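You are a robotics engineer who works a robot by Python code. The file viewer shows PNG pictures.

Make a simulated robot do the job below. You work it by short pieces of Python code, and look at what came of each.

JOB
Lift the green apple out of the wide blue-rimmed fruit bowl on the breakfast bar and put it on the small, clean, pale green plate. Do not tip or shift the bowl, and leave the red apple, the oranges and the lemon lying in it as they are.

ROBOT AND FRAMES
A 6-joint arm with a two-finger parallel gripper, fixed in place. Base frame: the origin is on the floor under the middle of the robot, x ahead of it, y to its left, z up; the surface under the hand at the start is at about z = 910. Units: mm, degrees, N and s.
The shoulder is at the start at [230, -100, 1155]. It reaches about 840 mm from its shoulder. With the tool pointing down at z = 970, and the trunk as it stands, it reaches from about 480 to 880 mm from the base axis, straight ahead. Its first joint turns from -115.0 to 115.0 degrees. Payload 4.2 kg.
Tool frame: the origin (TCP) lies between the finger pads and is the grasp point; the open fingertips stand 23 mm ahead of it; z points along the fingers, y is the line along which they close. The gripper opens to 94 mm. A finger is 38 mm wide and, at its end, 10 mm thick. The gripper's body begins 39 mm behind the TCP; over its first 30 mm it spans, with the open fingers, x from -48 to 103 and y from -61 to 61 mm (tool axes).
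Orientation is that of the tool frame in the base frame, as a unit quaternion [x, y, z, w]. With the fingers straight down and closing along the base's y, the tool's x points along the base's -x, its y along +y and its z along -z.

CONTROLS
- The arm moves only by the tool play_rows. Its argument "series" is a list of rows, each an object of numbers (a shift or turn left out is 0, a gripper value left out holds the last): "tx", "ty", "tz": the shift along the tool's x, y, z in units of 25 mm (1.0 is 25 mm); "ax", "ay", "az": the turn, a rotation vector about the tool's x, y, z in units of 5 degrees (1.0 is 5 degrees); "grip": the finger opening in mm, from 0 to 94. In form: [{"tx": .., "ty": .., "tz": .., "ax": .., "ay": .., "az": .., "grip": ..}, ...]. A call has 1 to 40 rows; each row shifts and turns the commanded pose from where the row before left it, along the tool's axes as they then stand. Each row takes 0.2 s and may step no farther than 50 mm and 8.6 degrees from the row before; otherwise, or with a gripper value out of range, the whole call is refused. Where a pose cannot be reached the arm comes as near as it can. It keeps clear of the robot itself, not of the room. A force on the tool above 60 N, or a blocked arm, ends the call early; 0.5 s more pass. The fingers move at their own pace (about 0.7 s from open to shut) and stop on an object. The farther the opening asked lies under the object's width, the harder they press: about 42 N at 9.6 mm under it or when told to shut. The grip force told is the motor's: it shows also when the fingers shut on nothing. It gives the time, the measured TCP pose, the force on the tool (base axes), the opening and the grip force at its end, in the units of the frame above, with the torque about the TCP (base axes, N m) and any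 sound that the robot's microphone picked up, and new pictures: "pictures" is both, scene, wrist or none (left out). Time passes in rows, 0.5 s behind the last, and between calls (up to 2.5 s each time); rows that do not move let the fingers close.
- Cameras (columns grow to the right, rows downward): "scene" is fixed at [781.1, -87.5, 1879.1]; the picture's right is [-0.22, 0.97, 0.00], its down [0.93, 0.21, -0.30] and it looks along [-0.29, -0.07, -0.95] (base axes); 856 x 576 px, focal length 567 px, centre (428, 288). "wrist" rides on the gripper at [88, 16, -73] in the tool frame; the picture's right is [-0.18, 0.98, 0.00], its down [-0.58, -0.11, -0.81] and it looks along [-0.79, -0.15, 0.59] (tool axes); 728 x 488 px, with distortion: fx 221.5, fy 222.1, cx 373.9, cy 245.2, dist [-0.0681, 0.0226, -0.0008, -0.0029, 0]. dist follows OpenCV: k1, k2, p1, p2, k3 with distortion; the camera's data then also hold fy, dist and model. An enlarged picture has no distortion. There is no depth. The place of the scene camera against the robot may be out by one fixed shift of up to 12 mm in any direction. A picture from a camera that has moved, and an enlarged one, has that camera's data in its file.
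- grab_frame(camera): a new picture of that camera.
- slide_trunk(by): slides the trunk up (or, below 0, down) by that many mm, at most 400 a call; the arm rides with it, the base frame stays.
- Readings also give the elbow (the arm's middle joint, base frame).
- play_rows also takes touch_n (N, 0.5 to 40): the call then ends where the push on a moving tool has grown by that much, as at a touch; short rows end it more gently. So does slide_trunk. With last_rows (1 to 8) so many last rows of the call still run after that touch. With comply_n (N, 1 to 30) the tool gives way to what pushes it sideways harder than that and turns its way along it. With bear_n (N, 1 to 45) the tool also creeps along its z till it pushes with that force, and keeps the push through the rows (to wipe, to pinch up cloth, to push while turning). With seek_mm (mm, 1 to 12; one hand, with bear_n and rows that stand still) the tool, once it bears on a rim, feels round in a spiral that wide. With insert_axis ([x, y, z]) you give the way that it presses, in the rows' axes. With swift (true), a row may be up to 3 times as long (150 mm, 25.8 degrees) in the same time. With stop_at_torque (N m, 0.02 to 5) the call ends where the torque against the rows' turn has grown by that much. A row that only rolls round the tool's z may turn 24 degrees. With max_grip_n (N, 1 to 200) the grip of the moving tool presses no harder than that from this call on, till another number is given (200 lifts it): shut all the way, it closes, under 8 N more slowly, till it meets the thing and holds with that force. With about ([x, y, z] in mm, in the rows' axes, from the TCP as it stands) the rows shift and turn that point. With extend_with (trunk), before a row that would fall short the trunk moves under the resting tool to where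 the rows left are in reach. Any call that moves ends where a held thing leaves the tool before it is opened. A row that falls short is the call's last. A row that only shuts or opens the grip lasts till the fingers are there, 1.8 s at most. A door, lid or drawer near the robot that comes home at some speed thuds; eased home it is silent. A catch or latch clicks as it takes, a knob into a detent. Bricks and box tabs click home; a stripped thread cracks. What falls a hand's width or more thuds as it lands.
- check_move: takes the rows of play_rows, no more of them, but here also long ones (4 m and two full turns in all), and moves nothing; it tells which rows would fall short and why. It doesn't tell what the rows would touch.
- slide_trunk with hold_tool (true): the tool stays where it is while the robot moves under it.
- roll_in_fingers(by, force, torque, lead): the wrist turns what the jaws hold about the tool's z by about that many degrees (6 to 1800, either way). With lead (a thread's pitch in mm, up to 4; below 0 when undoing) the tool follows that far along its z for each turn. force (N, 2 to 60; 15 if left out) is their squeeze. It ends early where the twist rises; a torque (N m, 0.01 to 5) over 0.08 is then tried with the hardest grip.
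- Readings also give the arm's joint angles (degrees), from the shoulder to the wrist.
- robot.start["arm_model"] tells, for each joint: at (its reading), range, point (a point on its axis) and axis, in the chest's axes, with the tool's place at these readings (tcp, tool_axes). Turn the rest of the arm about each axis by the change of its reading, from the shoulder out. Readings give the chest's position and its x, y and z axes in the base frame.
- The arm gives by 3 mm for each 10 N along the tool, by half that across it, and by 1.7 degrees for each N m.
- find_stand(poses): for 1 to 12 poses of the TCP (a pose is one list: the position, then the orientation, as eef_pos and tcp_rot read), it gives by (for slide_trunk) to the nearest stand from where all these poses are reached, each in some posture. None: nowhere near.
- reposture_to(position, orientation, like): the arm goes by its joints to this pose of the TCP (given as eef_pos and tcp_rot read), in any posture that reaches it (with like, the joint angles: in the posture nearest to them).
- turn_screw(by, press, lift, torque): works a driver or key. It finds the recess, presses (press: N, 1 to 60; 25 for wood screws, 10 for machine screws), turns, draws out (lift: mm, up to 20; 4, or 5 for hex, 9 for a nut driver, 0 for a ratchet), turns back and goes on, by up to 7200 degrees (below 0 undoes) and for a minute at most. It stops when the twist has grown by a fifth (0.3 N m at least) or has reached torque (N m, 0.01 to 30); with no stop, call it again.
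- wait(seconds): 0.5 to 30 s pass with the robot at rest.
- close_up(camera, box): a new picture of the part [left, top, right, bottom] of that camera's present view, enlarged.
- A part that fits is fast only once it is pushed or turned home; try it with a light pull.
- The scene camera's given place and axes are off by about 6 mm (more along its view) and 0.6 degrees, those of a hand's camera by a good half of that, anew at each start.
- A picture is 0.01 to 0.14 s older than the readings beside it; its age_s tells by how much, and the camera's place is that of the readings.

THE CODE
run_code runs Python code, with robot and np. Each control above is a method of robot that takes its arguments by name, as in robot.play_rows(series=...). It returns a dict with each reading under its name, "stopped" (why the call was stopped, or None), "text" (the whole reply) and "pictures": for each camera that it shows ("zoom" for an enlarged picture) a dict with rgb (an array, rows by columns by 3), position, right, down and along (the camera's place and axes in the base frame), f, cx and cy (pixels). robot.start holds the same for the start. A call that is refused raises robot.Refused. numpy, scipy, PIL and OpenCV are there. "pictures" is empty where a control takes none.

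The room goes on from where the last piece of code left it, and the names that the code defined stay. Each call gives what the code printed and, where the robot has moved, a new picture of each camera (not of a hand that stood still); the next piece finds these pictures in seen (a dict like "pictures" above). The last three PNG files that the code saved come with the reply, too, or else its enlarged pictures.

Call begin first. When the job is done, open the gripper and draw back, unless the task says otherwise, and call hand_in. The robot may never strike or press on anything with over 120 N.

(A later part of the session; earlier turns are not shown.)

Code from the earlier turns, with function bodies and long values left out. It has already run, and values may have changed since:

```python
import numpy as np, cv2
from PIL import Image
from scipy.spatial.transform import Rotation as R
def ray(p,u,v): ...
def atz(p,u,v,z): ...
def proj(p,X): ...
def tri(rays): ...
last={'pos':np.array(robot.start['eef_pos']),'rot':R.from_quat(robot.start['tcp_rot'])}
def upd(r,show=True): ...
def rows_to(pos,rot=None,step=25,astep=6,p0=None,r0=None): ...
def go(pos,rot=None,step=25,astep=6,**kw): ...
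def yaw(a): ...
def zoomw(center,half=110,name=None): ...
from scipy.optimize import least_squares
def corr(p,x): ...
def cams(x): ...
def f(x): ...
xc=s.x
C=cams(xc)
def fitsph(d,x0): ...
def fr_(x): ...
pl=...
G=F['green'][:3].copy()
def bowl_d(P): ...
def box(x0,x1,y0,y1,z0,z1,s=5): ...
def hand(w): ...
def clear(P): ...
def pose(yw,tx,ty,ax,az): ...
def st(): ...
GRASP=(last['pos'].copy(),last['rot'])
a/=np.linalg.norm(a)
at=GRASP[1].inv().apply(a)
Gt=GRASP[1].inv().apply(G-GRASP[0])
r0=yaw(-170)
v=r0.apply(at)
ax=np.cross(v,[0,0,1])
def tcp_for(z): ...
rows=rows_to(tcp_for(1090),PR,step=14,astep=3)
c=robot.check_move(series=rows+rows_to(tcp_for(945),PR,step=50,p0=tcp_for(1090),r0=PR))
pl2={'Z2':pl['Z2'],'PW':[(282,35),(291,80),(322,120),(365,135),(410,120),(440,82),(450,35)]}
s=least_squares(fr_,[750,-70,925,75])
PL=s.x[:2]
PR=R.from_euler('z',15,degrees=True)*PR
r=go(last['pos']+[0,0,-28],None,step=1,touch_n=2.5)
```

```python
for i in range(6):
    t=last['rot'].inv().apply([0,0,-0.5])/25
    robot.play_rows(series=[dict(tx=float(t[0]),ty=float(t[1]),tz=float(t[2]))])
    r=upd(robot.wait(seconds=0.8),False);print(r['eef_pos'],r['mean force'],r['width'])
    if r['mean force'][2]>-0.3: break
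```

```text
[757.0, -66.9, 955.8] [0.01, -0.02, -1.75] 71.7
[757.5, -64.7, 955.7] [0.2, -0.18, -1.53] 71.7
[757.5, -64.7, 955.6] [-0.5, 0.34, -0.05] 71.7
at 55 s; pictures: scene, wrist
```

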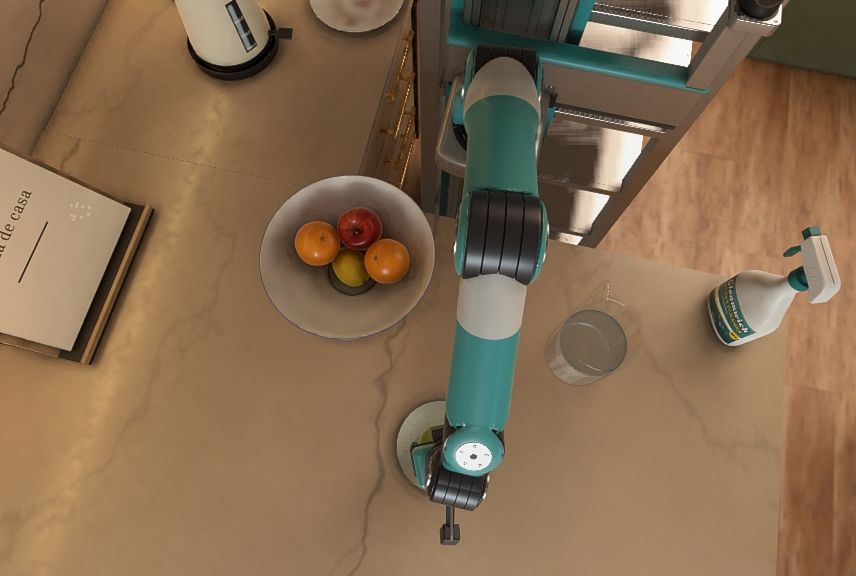

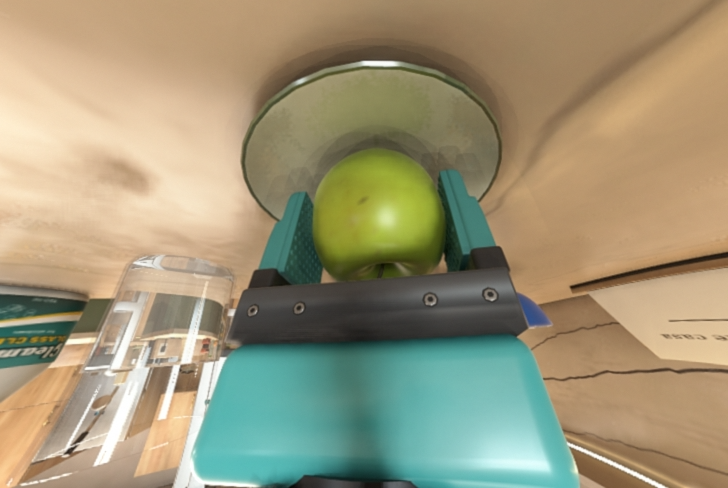

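```python
upd(robot.play_rows(series=[dict(grip=76),{},{},dict(grip=82),{},dict(grip=92),{},{}]))
upd(robot.wait(seconds=1.5));print(last['r']['text'])
```

```text
{'stopped': None, 'clock': 56.9, 'eef_pos': [757.7, -65.2, 954.8], 'tcp_rot': [0.971, 0.213, -0.102, 0.034], 'contact_force': [-1.0, -0.1, 1.3], 'ft_torque': [0.03, 0.02, -0.03], 'width': 91.4, 'grip_force': 0.0, 'joint angles': [-6.7, 57.1, 0.0, 76.5, 9.3, 57.4, 154.7], 'elbow': [540.5, -64.4, 1313.0]}
{'stopped': None, 'clock': 58.4, 'eef_pos': [757.7, -65.2, 954.8], 'tcp_rot': [0.971, 0.213, -0.102, 0.034], 'contact_force': [0.3, -0.5, 0.8], 'ft_torque': [0.01, 0.01, -0.01], 'width': 91.4, 'grip_force': 0.1, 'joint angles': [-6.7, 57.1, 0.0, 76.5, 9.3, 57.4, 154.7], 'elbow': [540.5, -64.4, 1313.0]}
clock: 58.4
eef_pos: [757.7, -65.2, 954.8]
tcp_rot: [0.971, 0.213, -0.102, 0.034]
contact_force: [0.3, -0.5, 0.8]
mean force: [0.0, -0.07, -0.24]
ft_torque: [0.01, 0.01, -0.01]
width: 91.4
grip_force: 0.1
joint angles: [-6.7, 57.1, 0.0, 76.5, 9.3, 57.4, 154.7]
elbow: [540.5, -64.4, 1313.0]
trunk travel left (down, up): [-750.0, 240.0]
chest position: [229.0, -0.4, 1154.5]
chest axes: [[1.0, 0.0, -0.0001], [0.0, 1.0, 0.0], [0.0001, 0.0, 1.0]]
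at 58 s; pictures: scene, wrist
```

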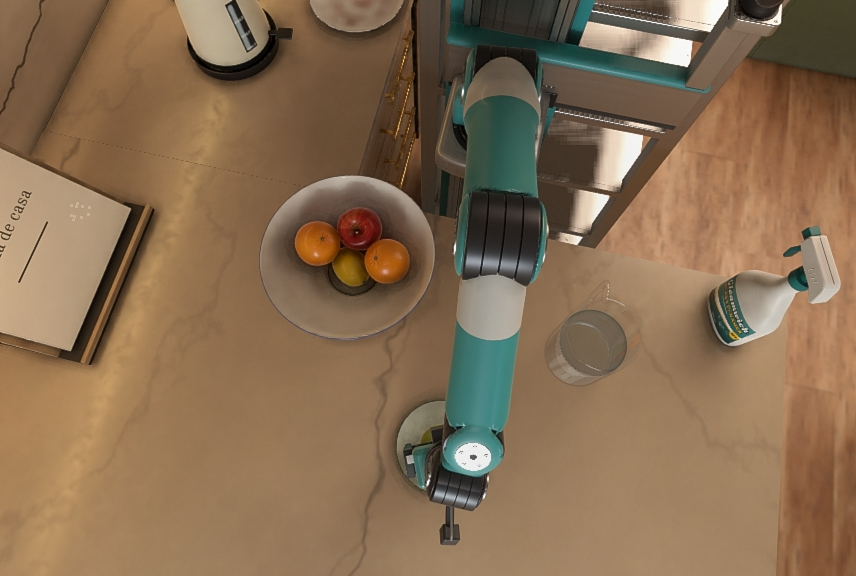

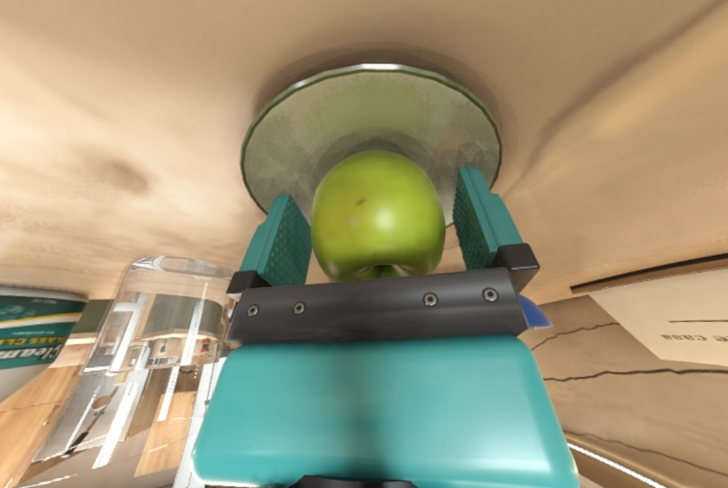

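```python
upd(robot.play_rows(series=[dict(tz=-5/25)]*6+[dict(tz=-10/25)]*6))
go(last['pos']+[-20,0,130],None,step=20)
tgt=[620,-400,1200];rt=yaw(-120)
rows=rows_to(tgt,rt,step=25,astep=4);c=robot.check_move(series=rows);print(c['text'])
if 'every row is in reach' in c['text']: upd(robot.play_rows(series=rows))
upd(robot.wait(seconds=3))
for nm,b in (('pl',[372,380,512,510]),('sb',[248,165,448,350])):
    z=robot.close_up(camera='scene',box=b)['pictures']['zoom'];Image.fromarray(z['rgb']).save(nm+'.png')
```

```text
{'stopped': None, 'clock': 61.3, 'eef_pos': [772.0, -53.7, 1043.3], 'tcp_rot': [0.971, 0.212, -0.102, 0.034], 'contact_force': [-0.7, -0.4, 0.4], 'ft_torque': [-0.03, 0.0, 0.01], 'width': 91.4, 'grip_force': 0.2, 'joint angles': [-8.2, 51.4, 0.0, 70.0, 13.5, 69.6, 151.3], 'elbow': [523.5, -57.9, 1343.1]}
{'stopped': None, 'clock': 63.1, 'eef_pos': [752.3, -54.9, 1169.0], 'tcp_rot': [0.972, 0.212, -0.099, 0.032], 'contact_force': [0.4, 0.0, -0.4], 'ft_torque': [0.02, -0.01, -0.02], 'width': 91.4, 'grip_force': 0.1, 'joint angles': [-11.9, 43.6, 0.0, 61.6, 43.7, 84.6, 124.1], 'elbow': [491.3, -47.0, 1385.1]}
every row is in reach
{'stopped': None, 'clock': 66.5, 'eef_pos': [622.6, -404.3, 1198.2], 'tcp_rot': [0.865, 0.501, 0.001, -0.003], 'contact_force': [0.4, -0.3, -0.1], 'ft_torque': [-0.01, 0.01, 0.01], 'width': 91.4, 'grip_force': 0.2, 'joint angles': [38.0, 27.4, 0.0, 83.2, -0.6, 69.7, 82.4], 'elbow': [382.5, -219.0, 1448.5]}
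{'stopped': None, 'clock': 69.5, 'eef_pos': [622.6, -403.9, 1198.1], 'tcp_rot': [0.865, 0.501, 0.001, -0.003], 'contact_force': [0.1, 1.2, 0.8], 'ft_torque': [0.0, 0.02, -0.02], 'width': 91.4, 'grip_force': 0.0, 'joint angles': [37.8, 27.3, 0.0, 83.3, -0.4, 69.6, 82.4], 'elbow': [379.5, -214.2, 1451.3]}
at 69 s; pictures: scene, wrist, pl.png, sb.png
```

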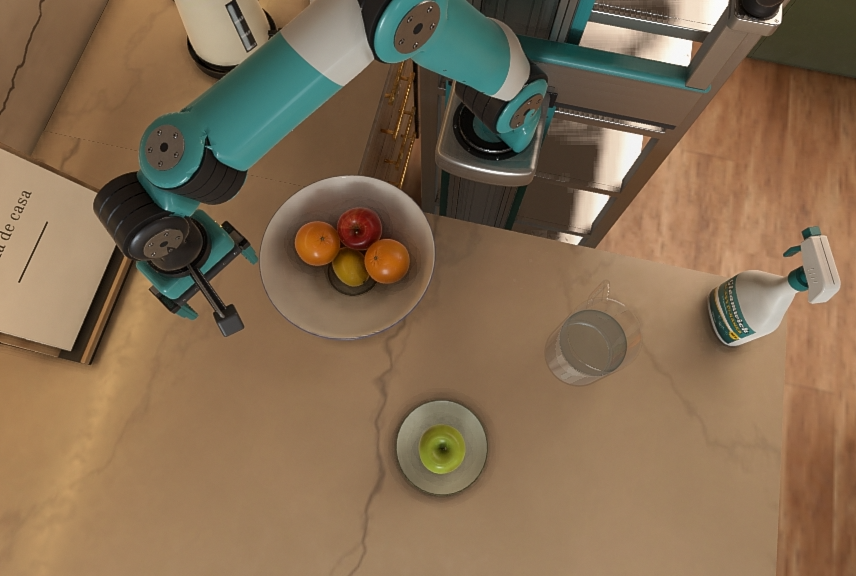

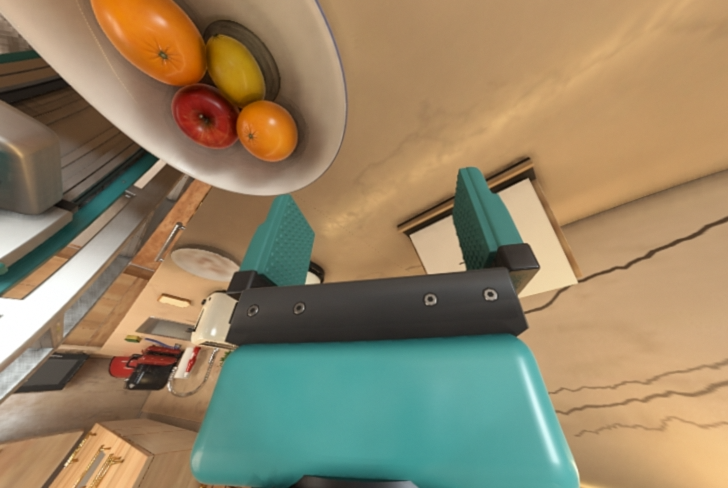

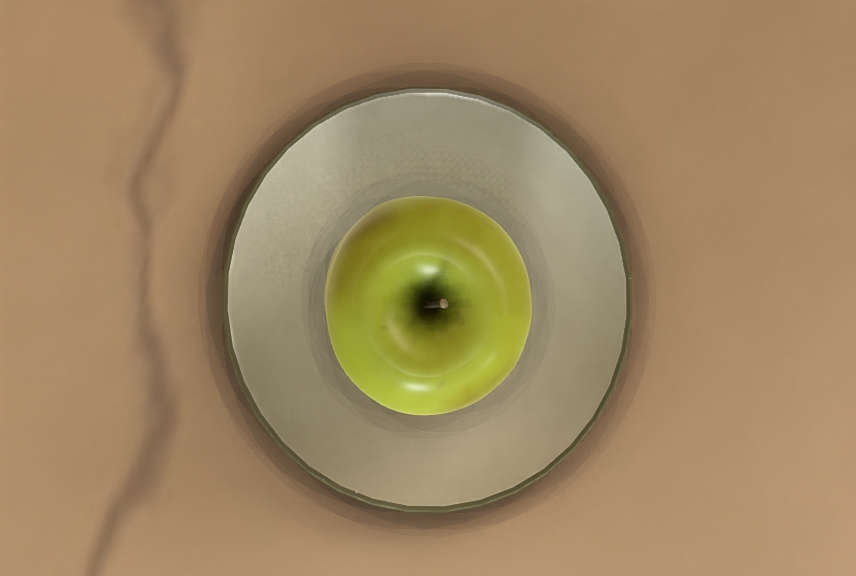

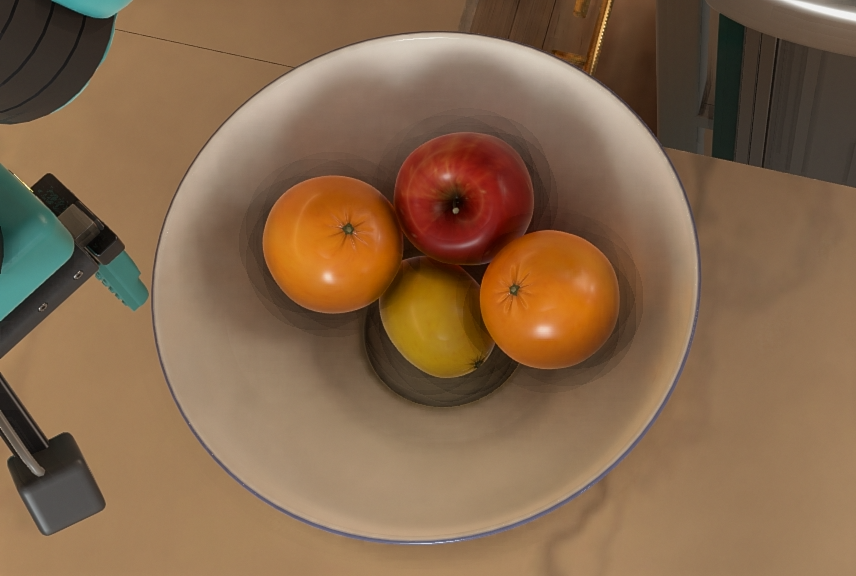

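Request:
hand_in()

```text
Handed in.
```

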